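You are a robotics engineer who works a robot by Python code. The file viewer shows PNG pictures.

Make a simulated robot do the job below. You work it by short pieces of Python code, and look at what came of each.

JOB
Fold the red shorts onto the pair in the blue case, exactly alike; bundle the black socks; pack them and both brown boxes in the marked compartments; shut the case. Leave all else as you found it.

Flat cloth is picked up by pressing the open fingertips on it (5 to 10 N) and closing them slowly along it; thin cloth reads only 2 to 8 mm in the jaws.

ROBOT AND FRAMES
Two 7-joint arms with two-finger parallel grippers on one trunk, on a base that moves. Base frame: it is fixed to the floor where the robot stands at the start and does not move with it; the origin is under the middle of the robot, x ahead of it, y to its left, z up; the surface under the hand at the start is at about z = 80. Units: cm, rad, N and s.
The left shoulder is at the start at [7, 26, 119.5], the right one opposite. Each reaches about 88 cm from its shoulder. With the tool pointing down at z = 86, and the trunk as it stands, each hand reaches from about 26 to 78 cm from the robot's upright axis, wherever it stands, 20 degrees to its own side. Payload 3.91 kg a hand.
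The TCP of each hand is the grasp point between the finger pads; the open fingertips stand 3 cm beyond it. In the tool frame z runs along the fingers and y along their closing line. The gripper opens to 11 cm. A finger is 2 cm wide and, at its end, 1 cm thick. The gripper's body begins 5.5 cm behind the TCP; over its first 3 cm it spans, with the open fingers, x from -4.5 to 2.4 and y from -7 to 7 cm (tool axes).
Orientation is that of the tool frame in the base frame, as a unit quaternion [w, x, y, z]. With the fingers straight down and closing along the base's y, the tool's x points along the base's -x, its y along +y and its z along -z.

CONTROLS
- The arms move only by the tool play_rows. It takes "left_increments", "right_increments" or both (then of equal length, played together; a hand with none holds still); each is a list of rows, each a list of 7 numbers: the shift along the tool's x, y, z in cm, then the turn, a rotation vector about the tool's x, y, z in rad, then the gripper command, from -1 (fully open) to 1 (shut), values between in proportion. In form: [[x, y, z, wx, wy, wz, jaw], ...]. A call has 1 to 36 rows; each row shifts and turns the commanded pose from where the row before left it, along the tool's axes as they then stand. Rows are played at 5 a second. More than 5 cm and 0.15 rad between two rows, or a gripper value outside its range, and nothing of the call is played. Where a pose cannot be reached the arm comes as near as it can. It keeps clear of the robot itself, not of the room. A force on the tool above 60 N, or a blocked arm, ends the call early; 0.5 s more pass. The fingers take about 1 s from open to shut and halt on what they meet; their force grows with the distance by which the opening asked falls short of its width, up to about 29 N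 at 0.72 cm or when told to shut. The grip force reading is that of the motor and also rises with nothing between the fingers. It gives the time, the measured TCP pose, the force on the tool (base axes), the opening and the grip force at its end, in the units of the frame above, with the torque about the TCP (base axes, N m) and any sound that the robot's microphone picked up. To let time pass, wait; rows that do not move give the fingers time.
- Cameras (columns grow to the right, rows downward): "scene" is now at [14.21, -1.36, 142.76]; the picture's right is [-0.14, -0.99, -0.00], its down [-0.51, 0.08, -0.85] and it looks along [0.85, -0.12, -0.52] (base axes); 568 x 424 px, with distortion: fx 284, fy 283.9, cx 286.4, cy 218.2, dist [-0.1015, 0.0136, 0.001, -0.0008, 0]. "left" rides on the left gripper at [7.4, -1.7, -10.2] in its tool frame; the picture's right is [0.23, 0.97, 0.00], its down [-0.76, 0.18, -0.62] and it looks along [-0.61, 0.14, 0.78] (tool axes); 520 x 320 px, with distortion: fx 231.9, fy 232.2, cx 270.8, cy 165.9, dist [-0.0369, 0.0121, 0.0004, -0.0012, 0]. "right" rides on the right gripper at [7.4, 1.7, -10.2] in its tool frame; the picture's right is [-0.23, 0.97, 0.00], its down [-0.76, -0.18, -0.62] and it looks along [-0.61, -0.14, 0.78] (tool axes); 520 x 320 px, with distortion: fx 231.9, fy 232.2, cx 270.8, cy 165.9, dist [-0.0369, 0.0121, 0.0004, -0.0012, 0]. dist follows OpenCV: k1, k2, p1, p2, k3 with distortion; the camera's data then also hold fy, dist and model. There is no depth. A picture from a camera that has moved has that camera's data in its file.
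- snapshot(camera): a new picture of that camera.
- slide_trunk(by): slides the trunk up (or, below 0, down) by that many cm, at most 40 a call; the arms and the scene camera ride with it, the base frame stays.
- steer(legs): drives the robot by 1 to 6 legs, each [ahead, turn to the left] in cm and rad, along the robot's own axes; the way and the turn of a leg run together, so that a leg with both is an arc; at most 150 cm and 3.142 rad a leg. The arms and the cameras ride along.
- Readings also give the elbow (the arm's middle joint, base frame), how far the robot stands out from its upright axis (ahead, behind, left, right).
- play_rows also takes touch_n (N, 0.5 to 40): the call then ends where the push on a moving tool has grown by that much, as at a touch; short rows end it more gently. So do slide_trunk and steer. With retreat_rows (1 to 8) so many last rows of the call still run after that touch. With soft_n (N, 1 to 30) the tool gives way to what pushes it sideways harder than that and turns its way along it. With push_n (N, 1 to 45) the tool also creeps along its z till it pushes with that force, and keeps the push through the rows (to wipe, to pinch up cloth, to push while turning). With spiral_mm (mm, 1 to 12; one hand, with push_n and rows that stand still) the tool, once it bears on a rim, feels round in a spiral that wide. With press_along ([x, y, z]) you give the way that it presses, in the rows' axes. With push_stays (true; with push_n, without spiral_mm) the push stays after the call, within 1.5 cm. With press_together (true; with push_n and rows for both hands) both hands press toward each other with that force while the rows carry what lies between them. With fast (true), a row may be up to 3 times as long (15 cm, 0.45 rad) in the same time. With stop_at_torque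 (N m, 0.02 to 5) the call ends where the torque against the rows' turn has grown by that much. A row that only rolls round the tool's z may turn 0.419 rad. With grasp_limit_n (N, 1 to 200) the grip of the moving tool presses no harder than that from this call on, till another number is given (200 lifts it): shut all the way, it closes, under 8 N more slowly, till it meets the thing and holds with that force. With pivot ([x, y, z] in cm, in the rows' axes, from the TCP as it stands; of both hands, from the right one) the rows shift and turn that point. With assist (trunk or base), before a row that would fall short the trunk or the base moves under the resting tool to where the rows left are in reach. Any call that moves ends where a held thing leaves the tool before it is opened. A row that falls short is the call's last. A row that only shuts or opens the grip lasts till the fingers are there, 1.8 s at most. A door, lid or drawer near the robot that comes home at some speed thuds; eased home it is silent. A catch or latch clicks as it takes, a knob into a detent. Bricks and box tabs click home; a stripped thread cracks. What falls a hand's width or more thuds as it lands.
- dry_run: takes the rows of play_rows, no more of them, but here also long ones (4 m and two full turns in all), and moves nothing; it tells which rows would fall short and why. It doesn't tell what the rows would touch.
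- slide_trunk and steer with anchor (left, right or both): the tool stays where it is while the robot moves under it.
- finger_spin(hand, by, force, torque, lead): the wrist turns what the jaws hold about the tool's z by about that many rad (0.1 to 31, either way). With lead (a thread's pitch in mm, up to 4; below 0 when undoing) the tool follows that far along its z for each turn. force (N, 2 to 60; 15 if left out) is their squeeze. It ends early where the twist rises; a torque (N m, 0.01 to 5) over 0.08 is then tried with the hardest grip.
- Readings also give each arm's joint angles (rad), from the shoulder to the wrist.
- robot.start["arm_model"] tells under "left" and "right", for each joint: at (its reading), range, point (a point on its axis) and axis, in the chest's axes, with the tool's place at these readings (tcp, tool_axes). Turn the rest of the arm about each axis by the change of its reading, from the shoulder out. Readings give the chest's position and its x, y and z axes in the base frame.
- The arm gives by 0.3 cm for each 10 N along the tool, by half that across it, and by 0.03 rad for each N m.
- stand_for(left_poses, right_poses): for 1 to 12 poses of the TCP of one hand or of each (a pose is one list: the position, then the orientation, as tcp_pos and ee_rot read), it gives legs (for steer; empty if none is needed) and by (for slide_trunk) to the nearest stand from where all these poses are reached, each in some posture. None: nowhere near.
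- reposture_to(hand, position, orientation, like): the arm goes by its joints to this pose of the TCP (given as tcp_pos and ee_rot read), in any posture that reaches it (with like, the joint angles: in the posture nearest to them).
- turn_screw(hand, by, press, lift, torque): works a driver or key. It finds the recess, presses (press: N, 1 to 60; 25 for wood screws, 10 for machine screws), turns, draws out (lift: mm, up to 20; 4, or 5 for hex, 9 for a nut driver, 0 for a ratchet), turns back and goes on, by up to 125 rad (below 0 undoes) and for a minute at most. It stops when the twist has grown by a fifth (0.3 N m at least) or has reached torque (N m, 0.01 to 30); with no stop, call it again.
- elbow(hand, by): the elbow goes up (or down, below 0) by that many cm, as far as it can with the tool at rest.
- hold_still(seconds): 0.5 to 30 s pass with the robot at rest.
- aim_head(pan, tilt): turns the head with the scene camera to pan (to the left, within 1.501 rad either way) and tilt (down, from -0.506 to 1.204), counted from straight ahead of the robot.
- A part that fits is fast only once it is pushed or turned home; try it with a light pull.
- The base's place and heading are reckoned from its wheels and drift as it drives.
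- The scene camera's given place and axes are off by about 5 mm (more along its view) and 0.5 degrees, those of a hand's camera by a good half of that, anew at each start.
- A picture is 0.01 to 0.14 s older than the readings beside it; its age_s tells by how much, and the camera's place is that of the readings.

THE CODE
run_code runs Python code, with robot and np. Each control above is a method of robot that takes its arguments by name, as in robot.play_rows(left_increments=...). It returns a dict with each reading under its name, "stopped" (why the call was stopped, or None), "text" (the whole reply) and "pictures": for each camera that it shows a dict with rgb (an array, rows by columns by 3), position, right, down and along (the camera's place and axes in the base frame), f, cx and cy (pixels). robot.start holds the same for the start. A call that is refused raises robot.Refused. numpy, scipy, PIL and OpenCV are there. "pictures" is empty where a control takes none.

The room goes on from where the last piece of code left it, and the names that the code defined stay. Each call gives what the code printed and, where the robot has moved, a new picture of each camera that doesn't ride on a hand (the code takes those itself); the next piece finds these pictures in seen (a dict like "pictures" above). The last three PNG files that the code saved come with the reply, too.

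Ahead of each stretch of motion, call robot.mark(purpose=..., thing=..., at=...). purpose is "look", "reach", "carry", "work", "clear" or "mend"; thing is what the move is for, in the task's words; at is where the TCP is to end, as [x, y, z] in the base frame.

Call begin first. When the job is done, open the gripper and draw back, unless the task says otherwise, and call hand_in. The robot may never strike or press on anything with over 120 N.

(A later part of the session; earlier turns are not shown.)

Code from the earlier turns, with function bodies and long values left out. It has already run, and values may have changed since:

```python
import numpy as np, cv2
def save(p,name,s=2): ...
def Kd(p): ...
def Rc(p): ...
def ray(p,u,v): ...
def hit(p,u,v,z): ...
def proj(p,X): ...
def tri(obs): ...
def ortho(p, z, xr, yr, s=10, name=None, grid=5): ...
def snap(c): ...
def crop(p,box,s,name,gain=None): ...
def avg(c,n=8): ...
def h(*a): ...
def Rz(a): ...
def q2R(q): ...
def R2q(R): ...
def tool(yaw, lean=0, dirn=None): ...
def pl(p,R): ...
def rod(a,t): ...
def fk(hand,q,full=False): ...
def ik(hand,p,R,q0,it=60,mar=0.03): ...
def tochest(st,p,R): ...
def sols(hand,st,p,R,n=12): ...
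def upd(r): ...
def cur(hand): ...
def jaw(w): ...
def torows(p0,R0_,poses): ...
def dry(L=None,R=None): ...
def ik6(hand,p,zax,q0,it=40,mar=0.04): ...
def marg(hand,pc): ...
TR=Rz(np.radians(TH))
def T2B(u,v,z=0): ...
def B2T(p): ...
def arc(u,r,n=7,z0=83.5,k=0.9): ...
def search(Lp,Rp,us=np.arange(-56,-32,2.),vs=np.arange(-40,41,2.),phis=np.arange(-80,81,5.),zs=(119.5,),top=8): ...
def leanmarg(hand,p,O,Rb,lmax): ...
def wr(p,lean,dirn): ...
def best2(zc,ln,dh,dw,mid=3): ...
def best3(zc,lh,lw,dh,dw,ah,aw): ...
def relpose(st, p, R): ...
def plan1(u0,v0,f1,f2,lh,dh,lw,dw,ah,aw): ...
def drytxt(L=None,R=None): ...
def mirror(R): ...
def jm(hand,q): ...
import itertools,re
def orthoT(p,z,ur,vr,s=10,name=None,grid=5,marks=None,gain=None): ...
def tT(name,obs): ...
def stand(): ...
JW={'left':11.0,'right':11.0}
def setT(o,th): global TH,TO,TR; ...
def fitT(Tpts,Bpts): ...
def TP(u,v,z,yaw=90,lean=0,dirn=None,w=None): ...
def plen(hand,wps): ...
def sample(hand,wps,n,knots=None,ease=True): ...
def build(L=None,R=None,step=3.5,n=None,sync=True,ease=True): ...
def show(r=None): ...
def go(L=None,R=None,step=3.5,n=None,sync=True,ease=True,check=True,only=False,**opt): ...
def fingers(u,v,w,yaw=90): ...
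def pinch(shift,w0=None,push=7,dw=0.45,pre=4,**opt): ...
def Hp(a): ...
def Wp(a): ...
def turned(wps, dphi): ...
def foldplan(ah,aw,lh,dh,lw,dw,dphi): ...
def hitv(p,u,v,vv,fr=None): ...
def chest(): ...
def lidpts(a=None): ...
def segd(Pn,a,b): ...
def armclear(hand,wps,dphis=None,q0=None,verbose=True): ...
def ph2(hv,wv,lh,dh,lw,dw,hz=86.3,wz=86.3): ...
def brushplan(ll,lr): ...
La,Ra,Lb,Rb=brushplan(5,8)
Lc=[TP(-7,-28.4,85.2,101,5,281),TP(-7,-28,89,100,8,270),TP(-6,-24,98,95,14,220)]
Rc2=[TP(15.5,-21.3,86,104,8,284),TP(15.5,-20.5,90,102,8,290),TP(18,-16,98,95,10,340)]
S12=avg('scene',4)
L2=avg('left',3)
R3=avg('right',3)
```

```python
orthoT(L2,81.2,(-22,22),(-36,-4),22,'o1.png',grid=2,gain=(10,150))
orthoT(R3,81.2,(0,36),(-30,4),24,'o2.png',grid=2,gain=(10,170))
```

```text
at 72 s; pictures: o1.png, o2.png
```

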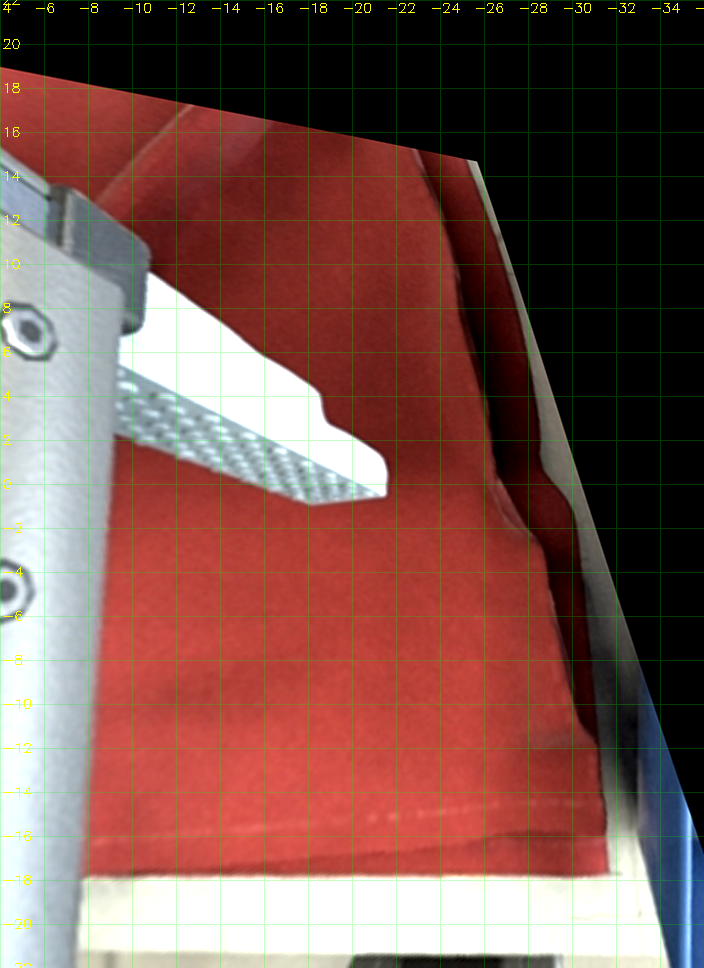

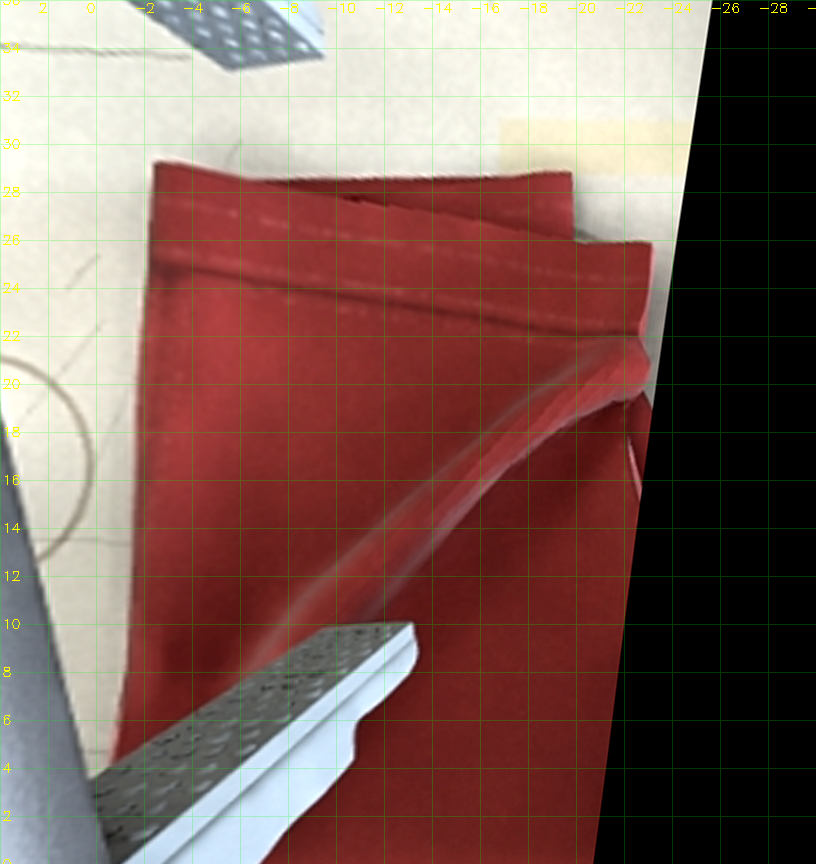

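```python
for ln,dr in((0,0),(10,270),(10,315),(14,315),(14,340),(20,315)):
    Rr=[TP(24.2,-22.2,88,90,ln,dr),TP(24.2,-22.2,83.3,90,ln,dr),TP(27.2,-20.6,83.3,90,ln,dr)]
    print(ln,dr,armclear('right',Rr,verbose=False),drytxt(None,[x[:2] for x in Rr])[:150])
armclear('right',Rr)
```

```text
0 0 [14.72  8.2  11.4  11.48  7.4 ] every row is in reach
10 270 [15.96 12.56 14.65 14.2   8.2 ] right hand would fall short: row 3 (row 3: the arm would meet the other arm; short by 2.3 cm and 0.0 rad; another posture of the arm reaches the last 
10 315 [15.11 10.75 13.26 13.1   6.95] every row is in reach
14 315 [15.28 11.81 14.12 13.5   6.94] every row is in reach
14 340 [14.75 10.16 12.39 12.21  6.  ] every row is in reach
20 315 [15.66 13.39 15.4  13.92  7.11] every row is in reach
0.0 elbow [  6.33 -33.63 123.33] wrist [ 19.6  -17.6  105.85] dist [15.66 13.39 15.4  13.92  7.11]
0.0 elbow [  6.3  -32.84 119.77] wrist [ 19.6  -17.6  101.15] dist [15.81 13.42 15.46 14.5   7.94]
0.0 elbow [  5.06 -29.32 117.73] wrist [ 22.6  -16.   101.15] dist [17.82 14.76 17.5  17.16 11.1 ]
at 72 s; pictures: scene
```

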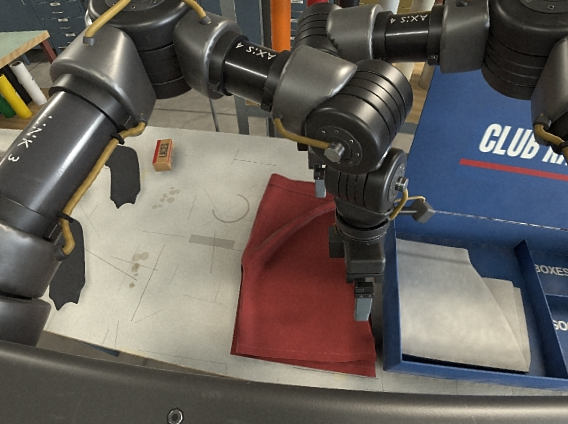

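```python
Rr=[TP(23.6,-21.5,90,90,8,315,w=0.4),TP(24.0,-22.1,85.5,90,8,315,w=0.4)]
Ll=[TP(-3,-6,100,92,12,210,w=7),TP(-1,2,100,90,10,200,w=5)]
print(armclear('right',Rr,verbose=False))
robot.mark(purpose='mend',thing='red shorts',at=list(Rr[-1][0]))
r=go(L=Ll,R=Rr,step=2.8)
R3=avg('right',3); save(R3,'r.png')
orthoT(R3,81.0,(14,34),(-30,-8),35,'o2.png',grid=2,gain=(10,170),marks=fingers(24.3,-22.4,0.4))
```

```text
[14.97 10.69 13.08 13.05  6.64]
>> ["left joints allow a turn about the tool's z of: [1.396, -4.363]", "right joints allow a turn about the tool's z of: [1.92, -4.538]"]
left T [-1.01  1.92 99.95] zax [-0.16 -0.06 -0.98] w 4.97 grip 0.1 F [-0.1, -0.1, -0.3]
right T [ 23.97 -22.11  85.42] zax [ 0.1  -0.1  -0.99] w 0.38 grip 0.1 F [-0.2, -0.1, -0.2]
t 74.7 stopped None stand [-39.04 -17.58   3.68] chest z 119.7 {}
at 75 s; pictures: scene, r.png, o2.png
```

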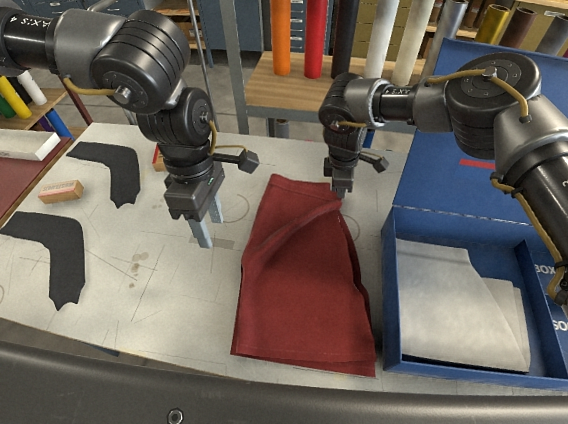

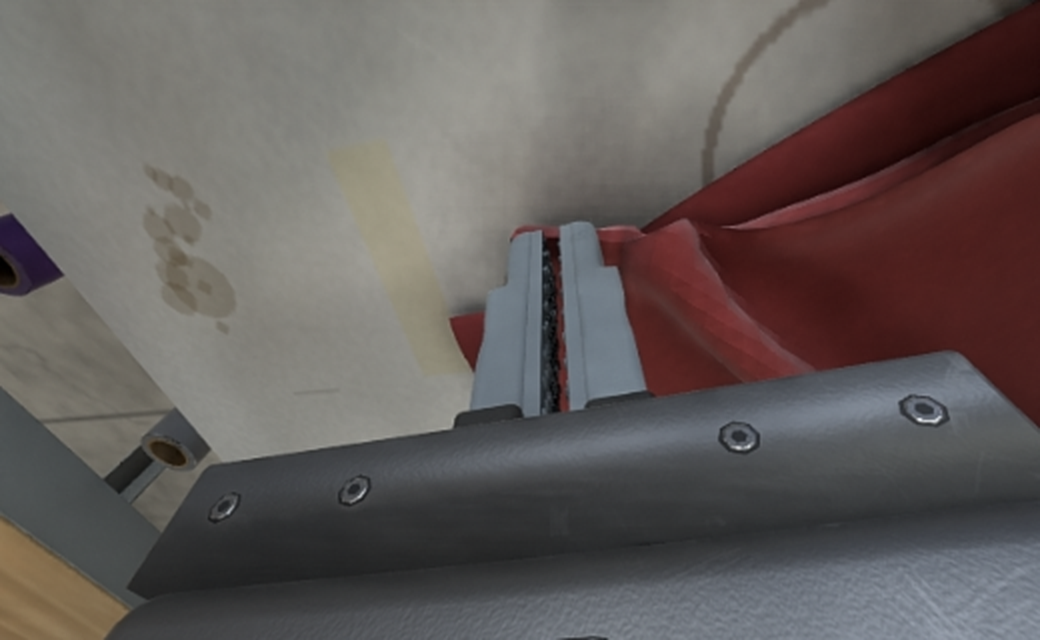

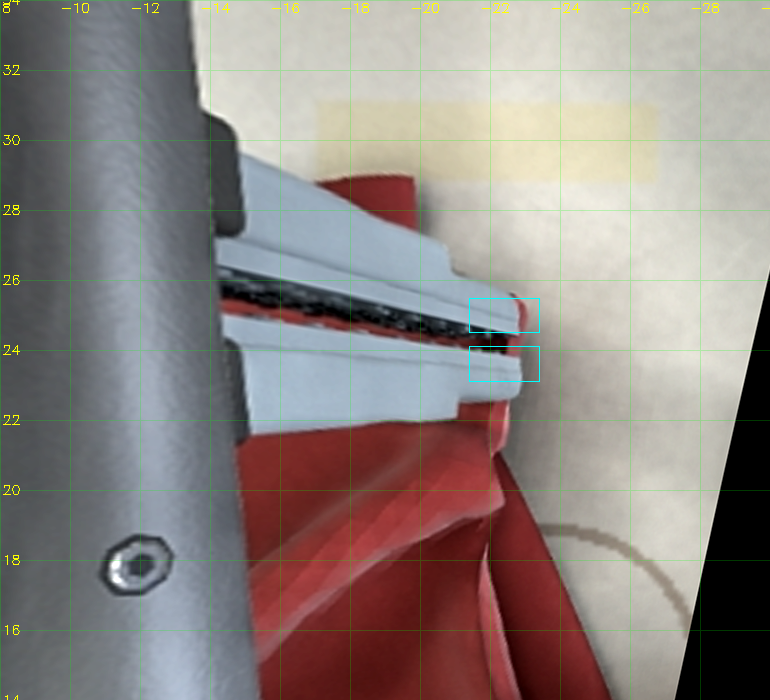

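```python
r=go(R=[TP(24.0,-22.1,82.9,90,8,315)],step=0.6,ease=False,touch_n=2)
p,R_=cur('right'); d=R_.T@(TR@np.array([3.1,1.5,0])); n=8
rows=[[0,0,0,0,0,0,jaw(0.4)]]*2+[[float(x) for x in d/n]+[0,0,0,jaw(0.4)]]*n
r=upd(robot.play_rows(right_increments=rows,push_n=3)); show(r)
R3=avg('right',3); save(R3,'r.png'); S12=avg('scene',4)
orthoT(S12,81.2,(-24,34),(-38,10),17,'o2.png',gain=(10,170))
```

```text
>> ["right joints allow a turn about the tool's z of: [2.094, -4.363]", "stopped in row 5 (right hand): the force on the tool changed by as much as was asked; the commanded pose now lies on the row's line, as far along as the tool got"]
left T [-1.03  1.93 99.95] zax [-0.16 -0.06 -0.98] w 4.97 grip 0.1 F [0.2, -0.2, 0.0]
right T [ 24.01 -22.12  83.61] zax [ 0.09 -0.1  -0.99] w 0.38 grip 0.1 F [0.1, -0.1, 1.2]
t 76.4 stopped stopped in row 5 (right hand): the force on the tool changed by as much as was asked; the commanded pose now lies on the row's line, as far along as the tool got stand [-39.04 -17.58   3.68] chest z 119.7 {}
left T [-1.06  1.93 99.97] zax [-0.16 -0.06 -0.98] w 4.97 grip 0.0 F [0.1, 0.0, 0.0]
right T [ 27.04 -20.63  83.54] zax [ 0.09 -0.1  -0.99] w 0.38 grip 0.4 F [-1.3, -1.1, 3.0]
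t 78.8 stopped None stand [-39.04 -17.58   3.68] chest z 119.7 {}
at 79 s; pictures: scene, r.png, o2.png
```

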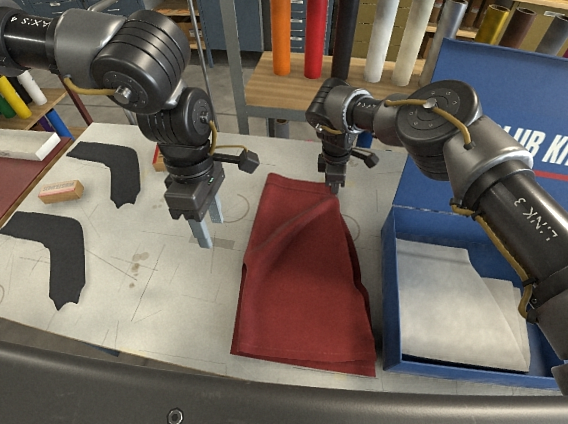

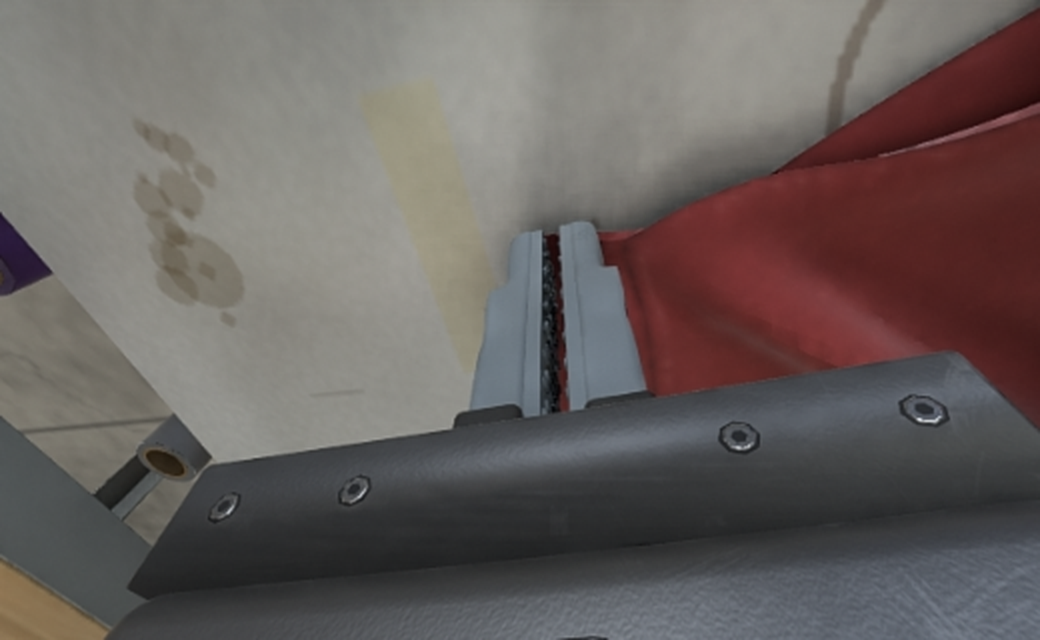

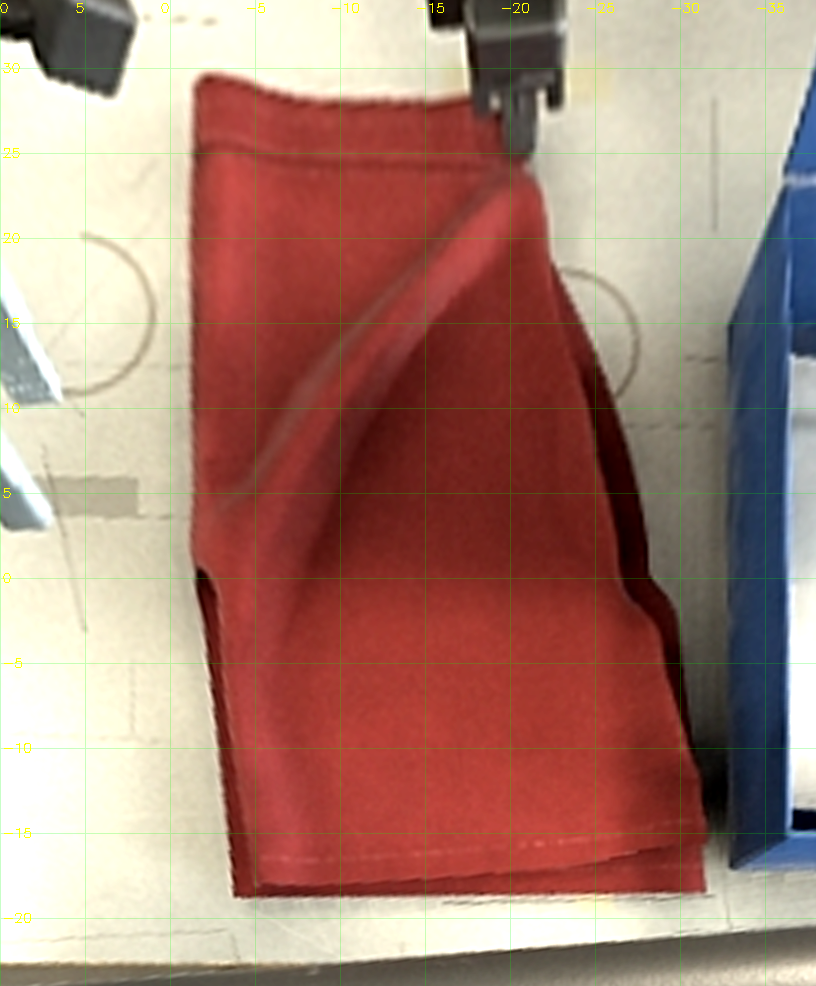

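```python
Rr=[TP(26.6,-20.4,87.5,90,8,315,w=1),TP(14,-20.5,90.5,90,6,290,w=4),TP(2.4,-22,87.5,90,3,270,w=5)]
Ll=[TP(-0.5,0.5,98,90,8,200),TP(0.8,-3,92.5,90,4,200),TP(1.3,-4.6,87.5,90,0,200,w=5)]
print(armclear('right',Rr,verbose=False))
robot.mark(purpose='reach',thing='red shorts',at=list(Ll[-1][0]))
r=go(L=Ll,R=Rr,step=2.8)
L2=avg('left',3);R3=avg('right',3); S12=avg('scene',4)
orthoT(L2,81.2,(-12,14),(-16,6),28,'o1.png',grid=2,gain=(10,170),marks=fingers(1.3,-4.6,5))
orthoT(R3,81.2,(-12,16),(-32,-10),28,'o2.png',grid=2,gain=(10,170),marks=fingers(2.4,-22,5))
orthoT(S12,81.2,(-24,34),(-38,10),15,'o3.png',gain=(10,170))
```

```text
[14.34 12.36 15.18 13.76  7.6 ]
>> ["left joints allow a turn about the tool's z of: [1.571, -4.363]", "right joints allow a turn about the tool's z of: [1.047, -5.061]"]
left T [ 1.33 -4.62 87.5 ] zax [-0.  0. -1.] w 4.97 grip 0.1 F [-0.1, -0.1, -0.2]
right T [  2.48 -22.05  87.32] zax [ 0.01 -0.05 -1.  ] w 4.88 grip 0.0 F [-0.3, 0.0, -0.2]
t 81.6 stopped None stand [-39.04 -17.58   3.68] chest z 119.49 {}
at 82 s; pictures: scene, o1.png, o2.png, o3.png
```

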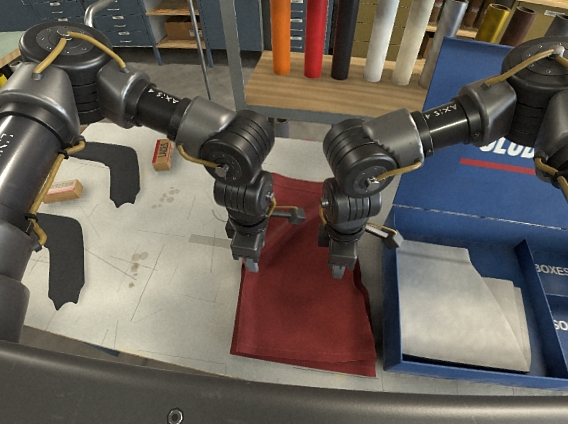

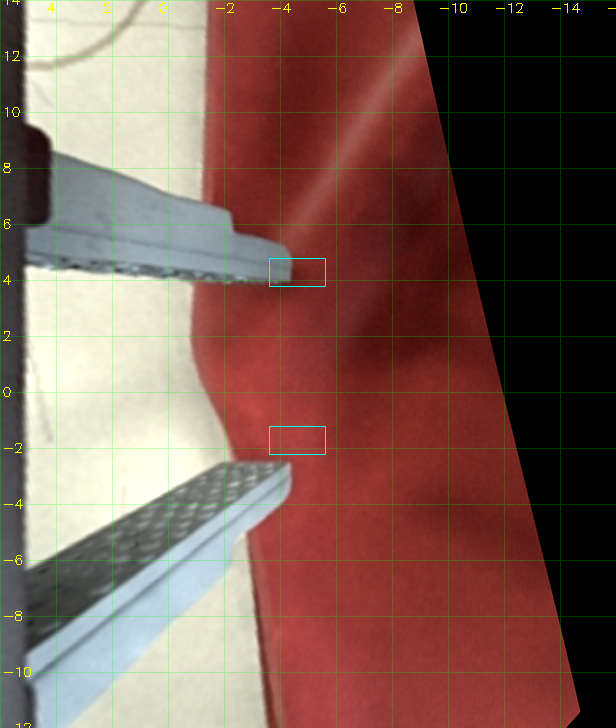

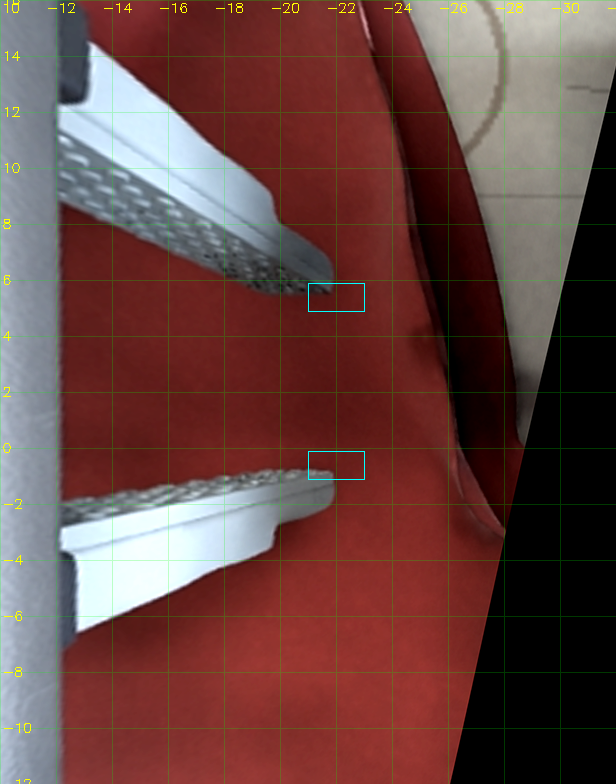

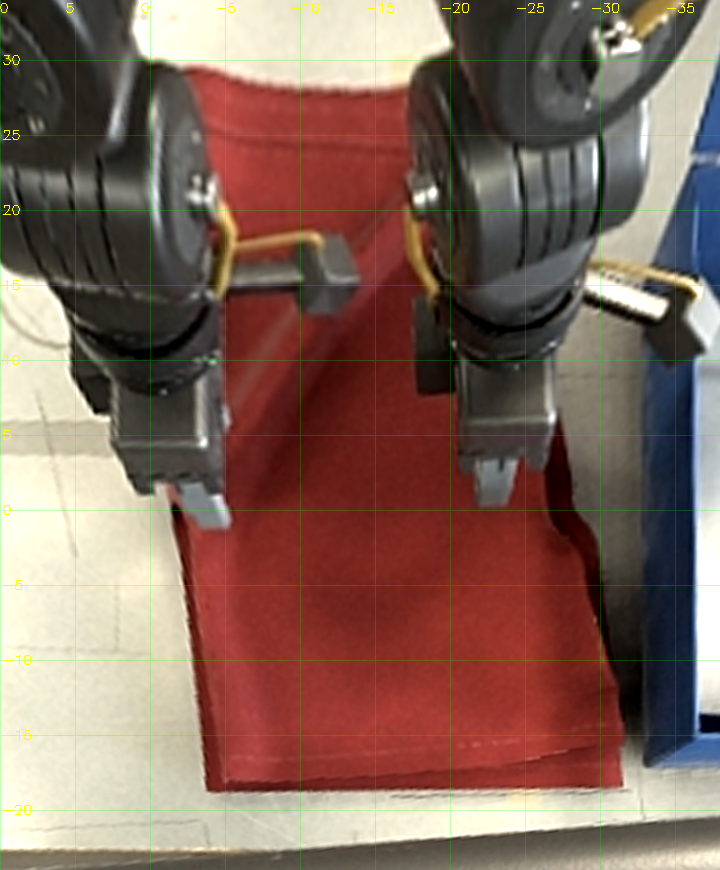

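```python
def FP(u,v,z,lean,w=None,yaw=90):
    R=tool(yaw,lean,0); p=np.array([u,v,z])-3*R[:,2]
    return (T2B(*p),TR@R,w)
def fromstand(wps,st):
    # poses as the robot would see them from stand st, put into the present stand's frame
    c=stand(); Rr=Rz(np.radians(c[2]-st[2])); o1=T2B(st[0],st[1]); o0=T2B(c[0],c[1])
    return [(o0+Rr@(p-o1),Rr@R,w) for p,R,w in wps]
def laypath(v,L0=50,L1=60):
    return [FP(4,v,114,L0*0.8),FP(9,v,107,L0),FP(6,v,99.5,L1),FP(-1,v,94,L1),FP(-8.5,v,90,L1)]
liftL=[TP(1.3,-4.6,84),TP(1.3,-4.6,100,90,10,0),TP(3,-4.6,114,90,20,0)]; liftR=[TP(1.3,-25.2,84),TP(1.3,-25.2,100,90,10,0),TP(3,-25.2,114,90,20,0)]
print(drytxt([x[:2] for x in liftL],[x[:2] for x in liftR]))
for su,sv,ph in itertools.product((-56,-61,-66,-71),(-19.5,),(-25,-32,-39,-46)):
    st=(su,sv,ph)
    L=liftL+fromstand(laypath(-37.8),st); R=liftR+fromstand(laypath(-58.4),st)
    print(st,drytxt([x[:2] for x in L],[x[:2] for x in R]).replace('(1 is at the shoulder)','')[:260])
```

```text
every row is in reach
(-56, -19.5, -25) left hand would fall short: row 7, 8 (row 7: the arm would meet the robot's body; short by 3.2 cm and 0.0 rad; the last pose is in reach with the trunk moved by 20.0 cm; with assist the robot looks for a place from which the rows are in reach)
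(-56, -19.5, -32) left hand would fall short: row 7, 8 (row 7: the arm would meet the robot's body; short by 1.0 cm and 0.0 rad; the last pose is in reach with the trunk moved by 20.0 cm; with assist the robot looks for a place from which the rows are in reach)
(-56, -19.5, -39) left hand would fall short: row 8 (row 8: the arm would meet the robot's body; short by 7.0 cm and 0.0 rad; the last pose is in reach with the trunk moved by 20.0 cm; with assist the robot looks for a place from which the rows are in reach)
(-56, -19.5, -46) left hand would fall short: row 6, 7, 8 (row 6: joint 3, 5 at its end ; short by 0.7 cm and 0.017 rad; the last pose is in reach with the trunk moved by -25.0 cm; with assist the robot looks for a place from which the rows are in reach)
(-61, -19.5, -25) left hand would fall short: row 8 (row 8: joint 2, 5 at its end ; short by 5.9 cm and 0.0 rad; the last pose is in reach with the trunk moved by 20.0 cm; with assist the robot looks for a place from which the rows are in reach)
(-61, -19.5, -32) left hand would fall short: row 8 (row 8: joint 2, 3, 5 at its end ; short by 3.8 cm and 0.0 rad; the last pose is in reach with the trunk moved by 10.0 cm; with assist the robot looks for a place from which the rows are in reach)
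(-61, -19.5, -39) left hand would fall short: row 8 (row 8: joint 3, 5 at its end ; short by 7.5 cm and 0.017 rad; the last pose is in reach with the trunk moved by -15.0 cm; with assist the robot looks for a place from which the rows are in reach)
(-61, -19.5, -46) left hand would fall short: row 7, 8 (row 7: joint 3, 5 at its end ; short by 8.7 cm and 0.017 rad; the last pose is in reach with the trunk moved by -10.0 cm; with assist the robot looks for a place from which the rows are in reach)
right hand would fall shor
(-66, -19.5, -25) left hand would fall short: row 8 (row 8: joint 2, 5 at its end ; short by 0.7 cm and 0.0 rad; the last pose is in reach with the trunk moved by 15.0 cm; with assist the robot looks for a place from which the rows are in reach)
(-66, -19.5, -32) every row is in reach
(-66, -19.5, -39) left hand would fall short: row 8 (row 8: joint 3, 5 at its end ; short by 5.3 cm and 0.017 rad; the last pose is in reach with the trunk moved by -5.0 cm; with assist the robot looks for a place from which the rows are in reach)
right hand would fall short: r
(-66, -19.5, -46) left hand would fall short: row 7, 8 (row 7: joint 3, 5 at its end ; short by 4.3 cm and 0.0 rad; the last pose is in reach with the trunk moved by -10.0 cm; with assist the robot looks for a place from which the rows are in reach)
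right hand would fall short:
(-71, -19.5, -25) every row is in reach
(-71, -19.5, -32) right hand would fall short: row 4, 5, 6 (row 4: joint 3 at its end ; short by 3.0 cm and 0.052 rad; another posture of the arm reaches the last pose; with assist the robot looks for a place from which the rows are in reach)
(-71, -19.5, -39) left hand would fall short: row 8 (row 8: joint 3, 5 at its end ; short by 1.2 cm and 0.017 rad; another posture of the arm reaches the last pose; with assist the robot looks for a place from which the rows are in reach)
right hand would fall short: row 4, 5, 
(-71, -19.5, -46) left hand would fall short: row 8 (row 8: joint 3, 5 at its end ; short by 7.5 cm and 0.0 rad; the last pose is in reach with the trunk moved by 5.0 cm; with assist the robot looks for a place from which the rows are in reach)
right hand would fall short: row
at 82 s; pictures: scene
```

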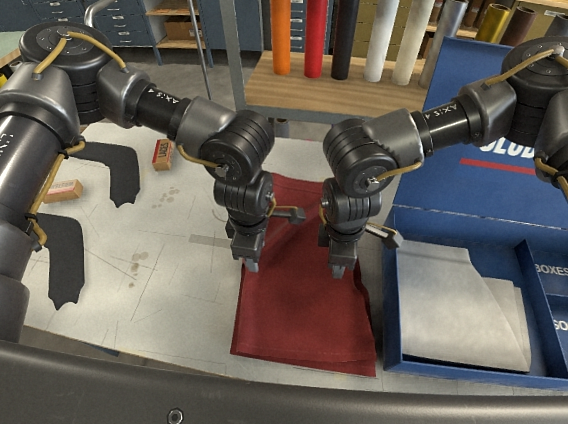

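```python
def dzs(wps,dz): return [(p-[0,0,dz],R,w) for p,R,w in wps]
for dz in (0,7):
  for sv in (-19.5,-26,-33):
    print('dz',dz,'v',sv)
    for su in (-60,-64,-68,-72):
        s=''
        for ph in (-10,-16,-22,-28,-34):
            st=(su,sv,ph)
            L=liftL+dzs(fromstand(laypath(-37.8),st),dz); R=liftR+dzs(fromstand(laypath(-58.4),st),dz)
            t=drytxt([x[:2] for x in L],[x[:2] for x in R]); s+=' %s%s'%('L' if 'left hand' in t else '.','R' if 'right hand' in t else '.')
        print('  ',su,s)
```

```text
dz 0 v -19.5
   -60  L. L. L. L. L.
   -64  L. L. L. L. L.
   -68  L. L. .. .. .R
   -72  L. .. .. .R .R
dz 0 v -26
   -60  L. L. L. L. L.
   -64  L. L. L. L. L.
   -68  .. .. .. L. LR
   -72  .. .. .. .R LR
dz 0 v -33
   -60  L. L. L. L. L.
   -64  L. L. L. L. L.
   -68  .. .. L. L. LR
   -72  .. .. .. LR LR
dz 7 v -19.5
   -60  L. L. L. L. L.
   -64  L. L. L. L. L.
   -68  .. .. .. .. LR
   -72  L. .. .. .R .R
dz 7 v -26
   -60  L. L. L. L. L.
   -64  L. L. L. L. L.
   -68  .. .. .. L. LR
   -72  .. .. .. .R LR
dz 7 v -33
   -60  L. L. L. L. L.
   -64  L. L. L. L. L.
   -68  .. L. L. L. LR
   -72  .. .. .. LR LR
at 82 s; pictures: scene
```

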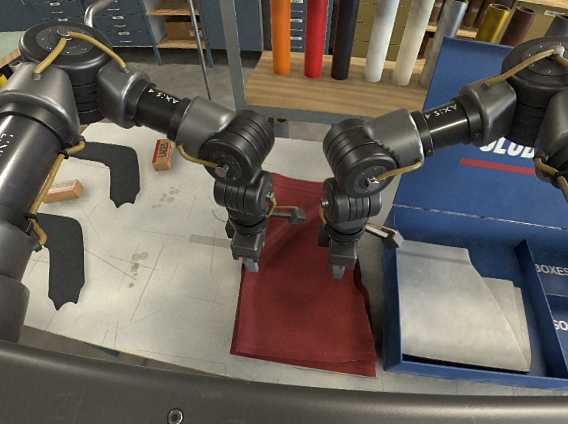

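```python
robot.mark(purpose='reach',thing='red shorts',at=list(T2B(1.3,-4.8,83.7)))
r=go(L=[TP(1.3,-4.8,83.2,90,0,200)],R=[TP(2.3,-22.3,83.3,90,3,270)],step=0.6,ease=False,touch_n=2)
r=upd(robot.play_rows(left_increments=[[0,0,0,0,0,0,jaw(5)]]*4,push_n=6,push_stays=True)); show(r)
robot.mark(purpose='work',thing='red shorts',at=list(T2B(1.3,-25.2,83.7)))
p,R_=cur('right'); d=R_.T@(TR@np.array([-1.0,-2.9,0])); n=8
rows=[[0,0,0,0,0,0,jaw(5)]]*3+[[float(x) for x in d/n]+[0,0,0,jaw(5)]]*n
r=upd(robot.play_rows(right_increments=rows,push_n=2)); show(r)
L2=avg('left',3);R3=avg('right',3); S12=avg('scene',4); save(R3,'r.png'); save(L2,'l.png')
orthoT(S12,81.2,(-24,34),(-38,10),15,'o3.png',gain=(10,170))
```

```text
>> ["left joints allow a turn about the tool's z of: [1.571, -4.363]", "right joints allow a turn about the tool's z of: [1.047, -5.061]", "stopped in row 8 (left hand): the force on the tool changed by as much as was asked; the commanded pose now lies on the row's line, as far along as the tool got"]
left T [ 1.3  -4.82 83.62] zax [-0. -0. -1.] w 4.97 grip 0.2 F [-0.1, 0.0, 1.6]
right T [  2.32 -22.23  83.71] zax [-0.   -0.05 -1.  ] w 4.88 grip 0.1 F [-0.3, 0.4, 0.4]
t 84.1 stopped stopped in row 8 (left hand): the force on the tool changed by as much as was asked; the commanded pose now lies on the row's line, as far along as the tool got stand [-39.04 -17.58   3.68] chest z 119.67 {}
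left T [ 1.29 -4.81 83.5 ] zax [-0.   -0.01 -1.  ] w 5.0 grip 0.8 F [-0.6, 0.2, 5.3]
right T [  2.31 -22.23  83.73] zax [-0.   -0.05 -1.  ] w 4.88 grip 0.1 F [-0.2, 0.4, 0.4]
t 85.1 stopped None stand [-39.05 -17.58   3.68] chest z 119.68 {}
left T [ 1.3  -4.82 83.49] zax [-0.   -0.01 -1.  ] w 5.0 grip 0.4 F [-0.5, 0.0, 5.5]
right T [  1.36 -25.1   83.6 ] zax [-0.   -0.05 -1.  ] w 4.88 grip 0.2 F [0.0, 1.5, 1.7]
t 87.8 stopped None stand [-39.04 -17.58   3.68] chest z 119.68 {}
at 88 s; pictures: scene, r.png, l.png, o3.png
```

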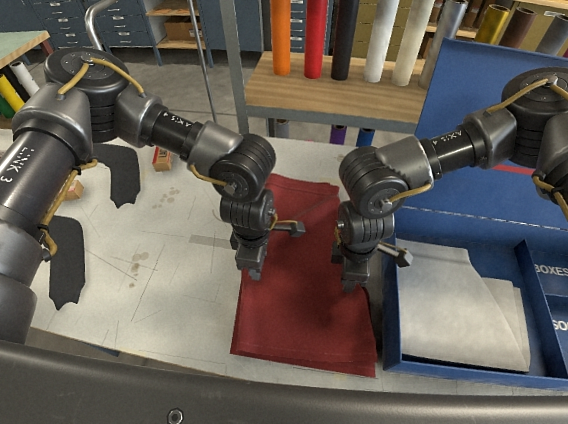

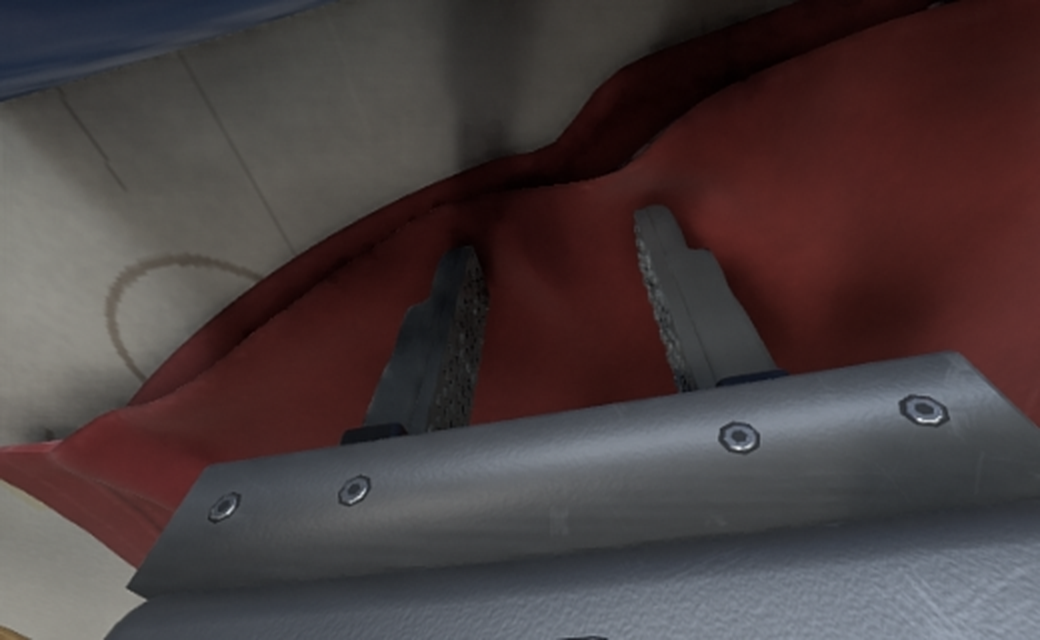

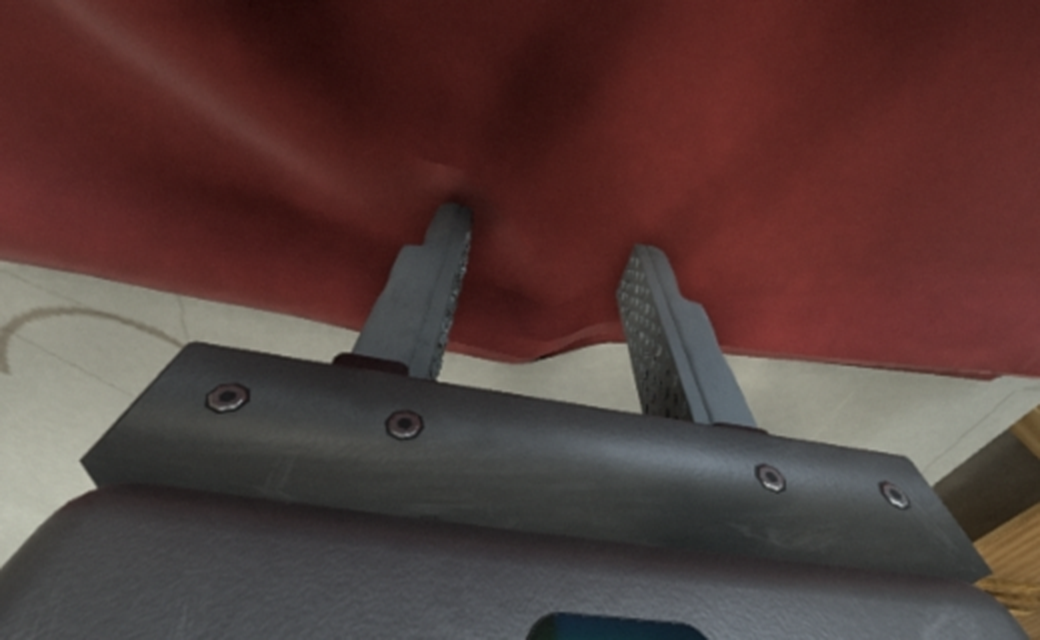

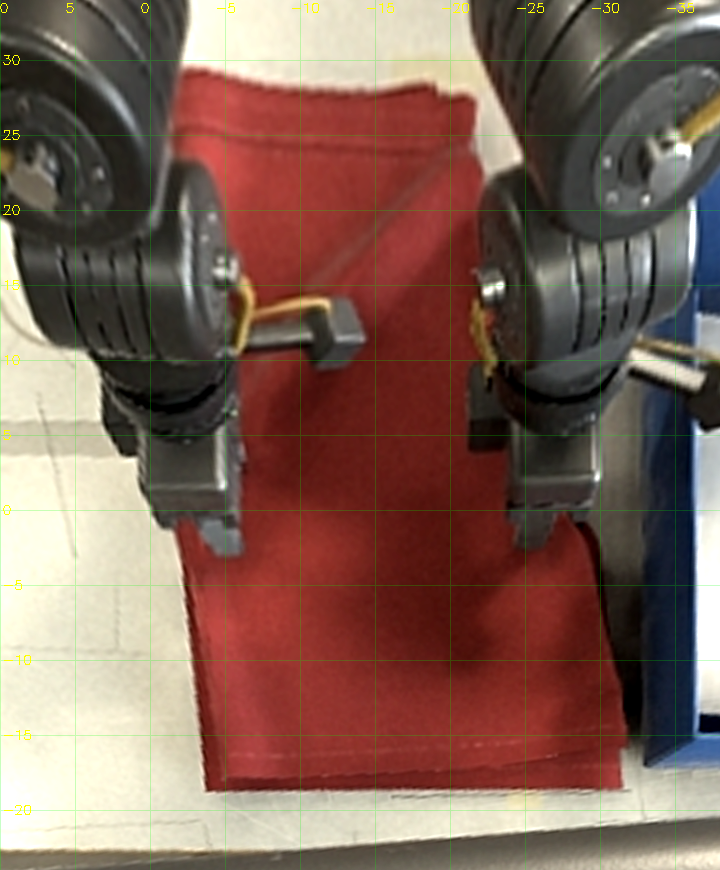

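```python
robot.mark(purpose='reach',thing='red shorts',at=list(cur('left')[0]))
JW.update(left=5.,right=5.)
r=pinch({'left':0,'right':0},push=8)
L2=avg('left',3);R3=avg('right',3); S12=avg('scene',4); save(R3,'r.png'); save(L2,'l.png')
orthoT(S12,81.2,(-24,34),(-38,10),15,'o3.png',gain=(10,170))
```

```text
[]
left T [ 1.34 -4.83 83.43] zax [ 0. -0. -1.] w 0.85 grip 28.8 F [0.2, -1.0, 9.8]
right T [  1.28 -25.1   83.49] zax [ 0.   -0.05 -1.  ] w 0.45 grip 29.1 F [-1.3, 0.3, 7.3]
t 92.4 stopped None stand [-39.05 -17.58   3.68] chest z 119.68 {}
at 92 s; pictures: scene, r.png, l.png, o3.png
```

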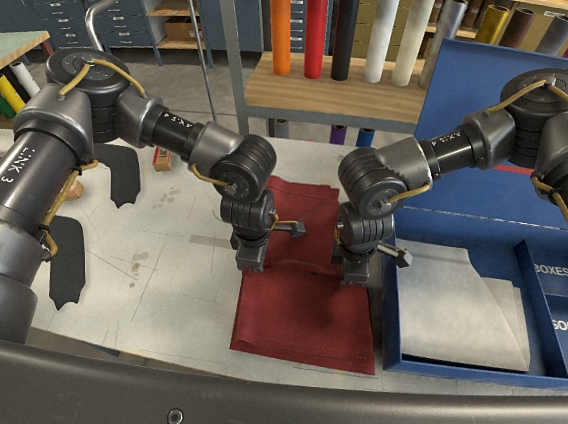

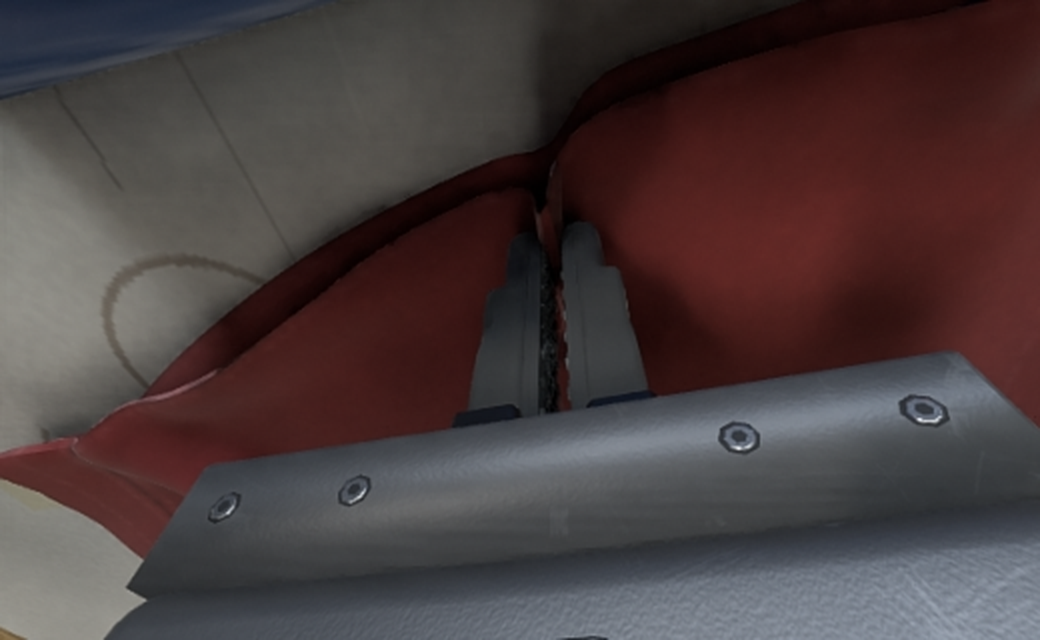

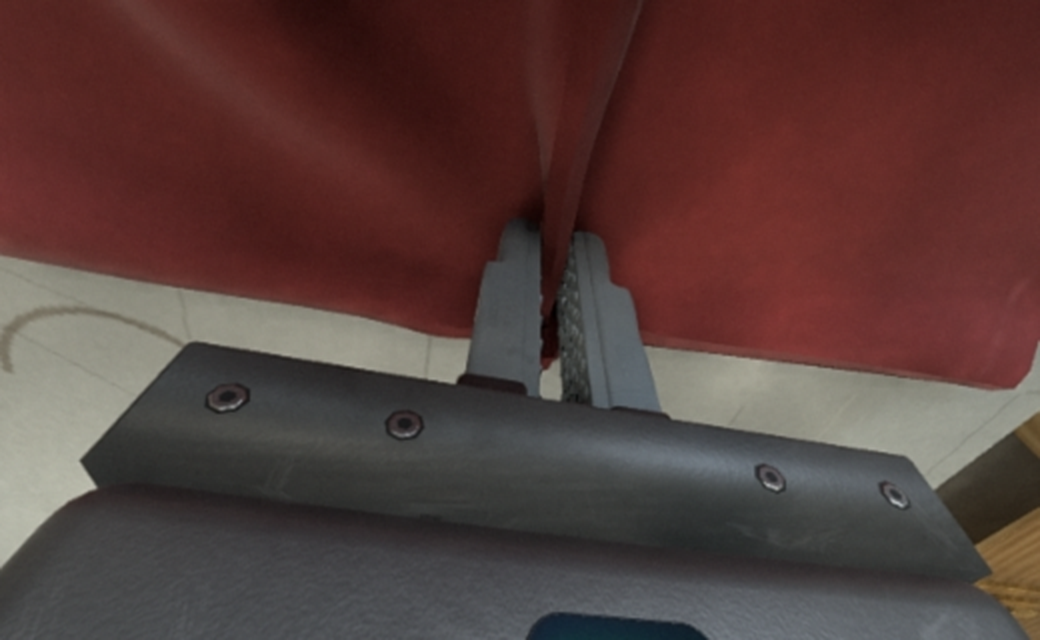

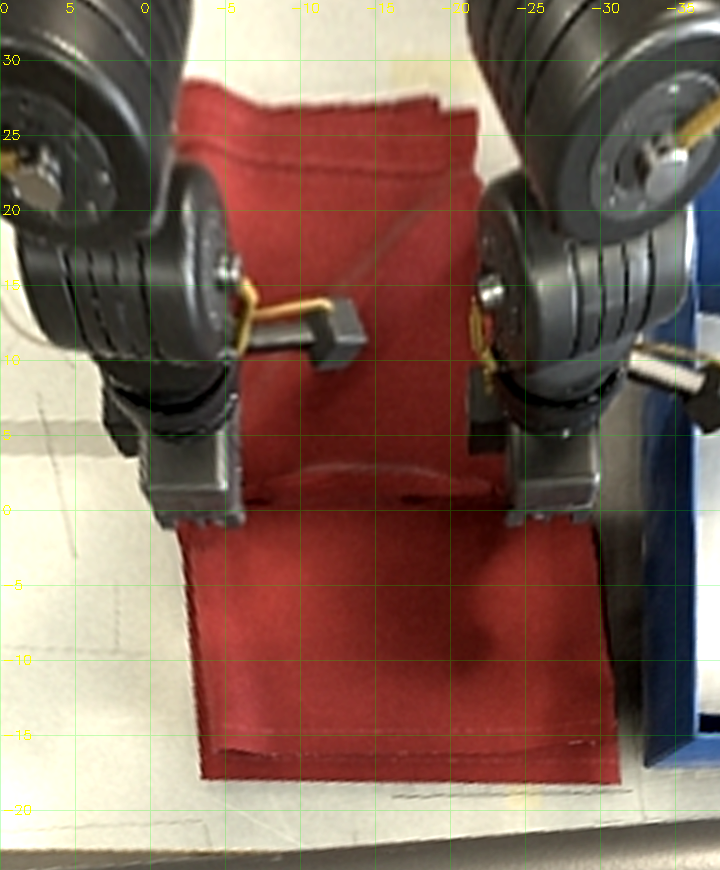

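```python
robot.mark(purpose='mend',thing='red shorts',at=list(T2B(1.3,-14.1,83.9)))
r=go(L=[TP(1.3,-4.3,84.0,90,0,200),TP(1.3,6.2,84.0,90,0,200)],R=[TP(1.3,-24.6,84.1,90,3,270),TP(1.3,-14.0,84.1,90,3,270)],step=1.2)
L2=avg('left',3);R3=avg('right',6); S12=avg('scene',4); save(R3,'r.png')
orthoT(S12,81.2,(-24,34),(-28,20),15,'o3.png',gain=(10,170))
orthoT(R3,80.6,(-10,12),(-24,-10),45,'o2.png',grid=1,gain=(10,130))
```

```text
>> ["left joints allow a turn about the tool's z of: [1.396, -4.712]", "right joints allow a turn about the tool's z of: [1.047, -4.712]"]
left T [ 1.31  6.26 83.65] zax [-0.01 -0.01 -1.  ] w 0.35 grip 29.1 F [0.2, -0.8, 0.8]
right T [  1.44 -14.06  83.83] zax [-0.01 -0.06 -1.  ] w 0.45 grip 28.5 F [-0.3, 0.2, 0.1]
t 94.9 stopped None stand [-39.05 -17.58   3.68] chest z 119.76 {}
at 95 s; pictures: scene, r.png, o3.png, o2.png
```

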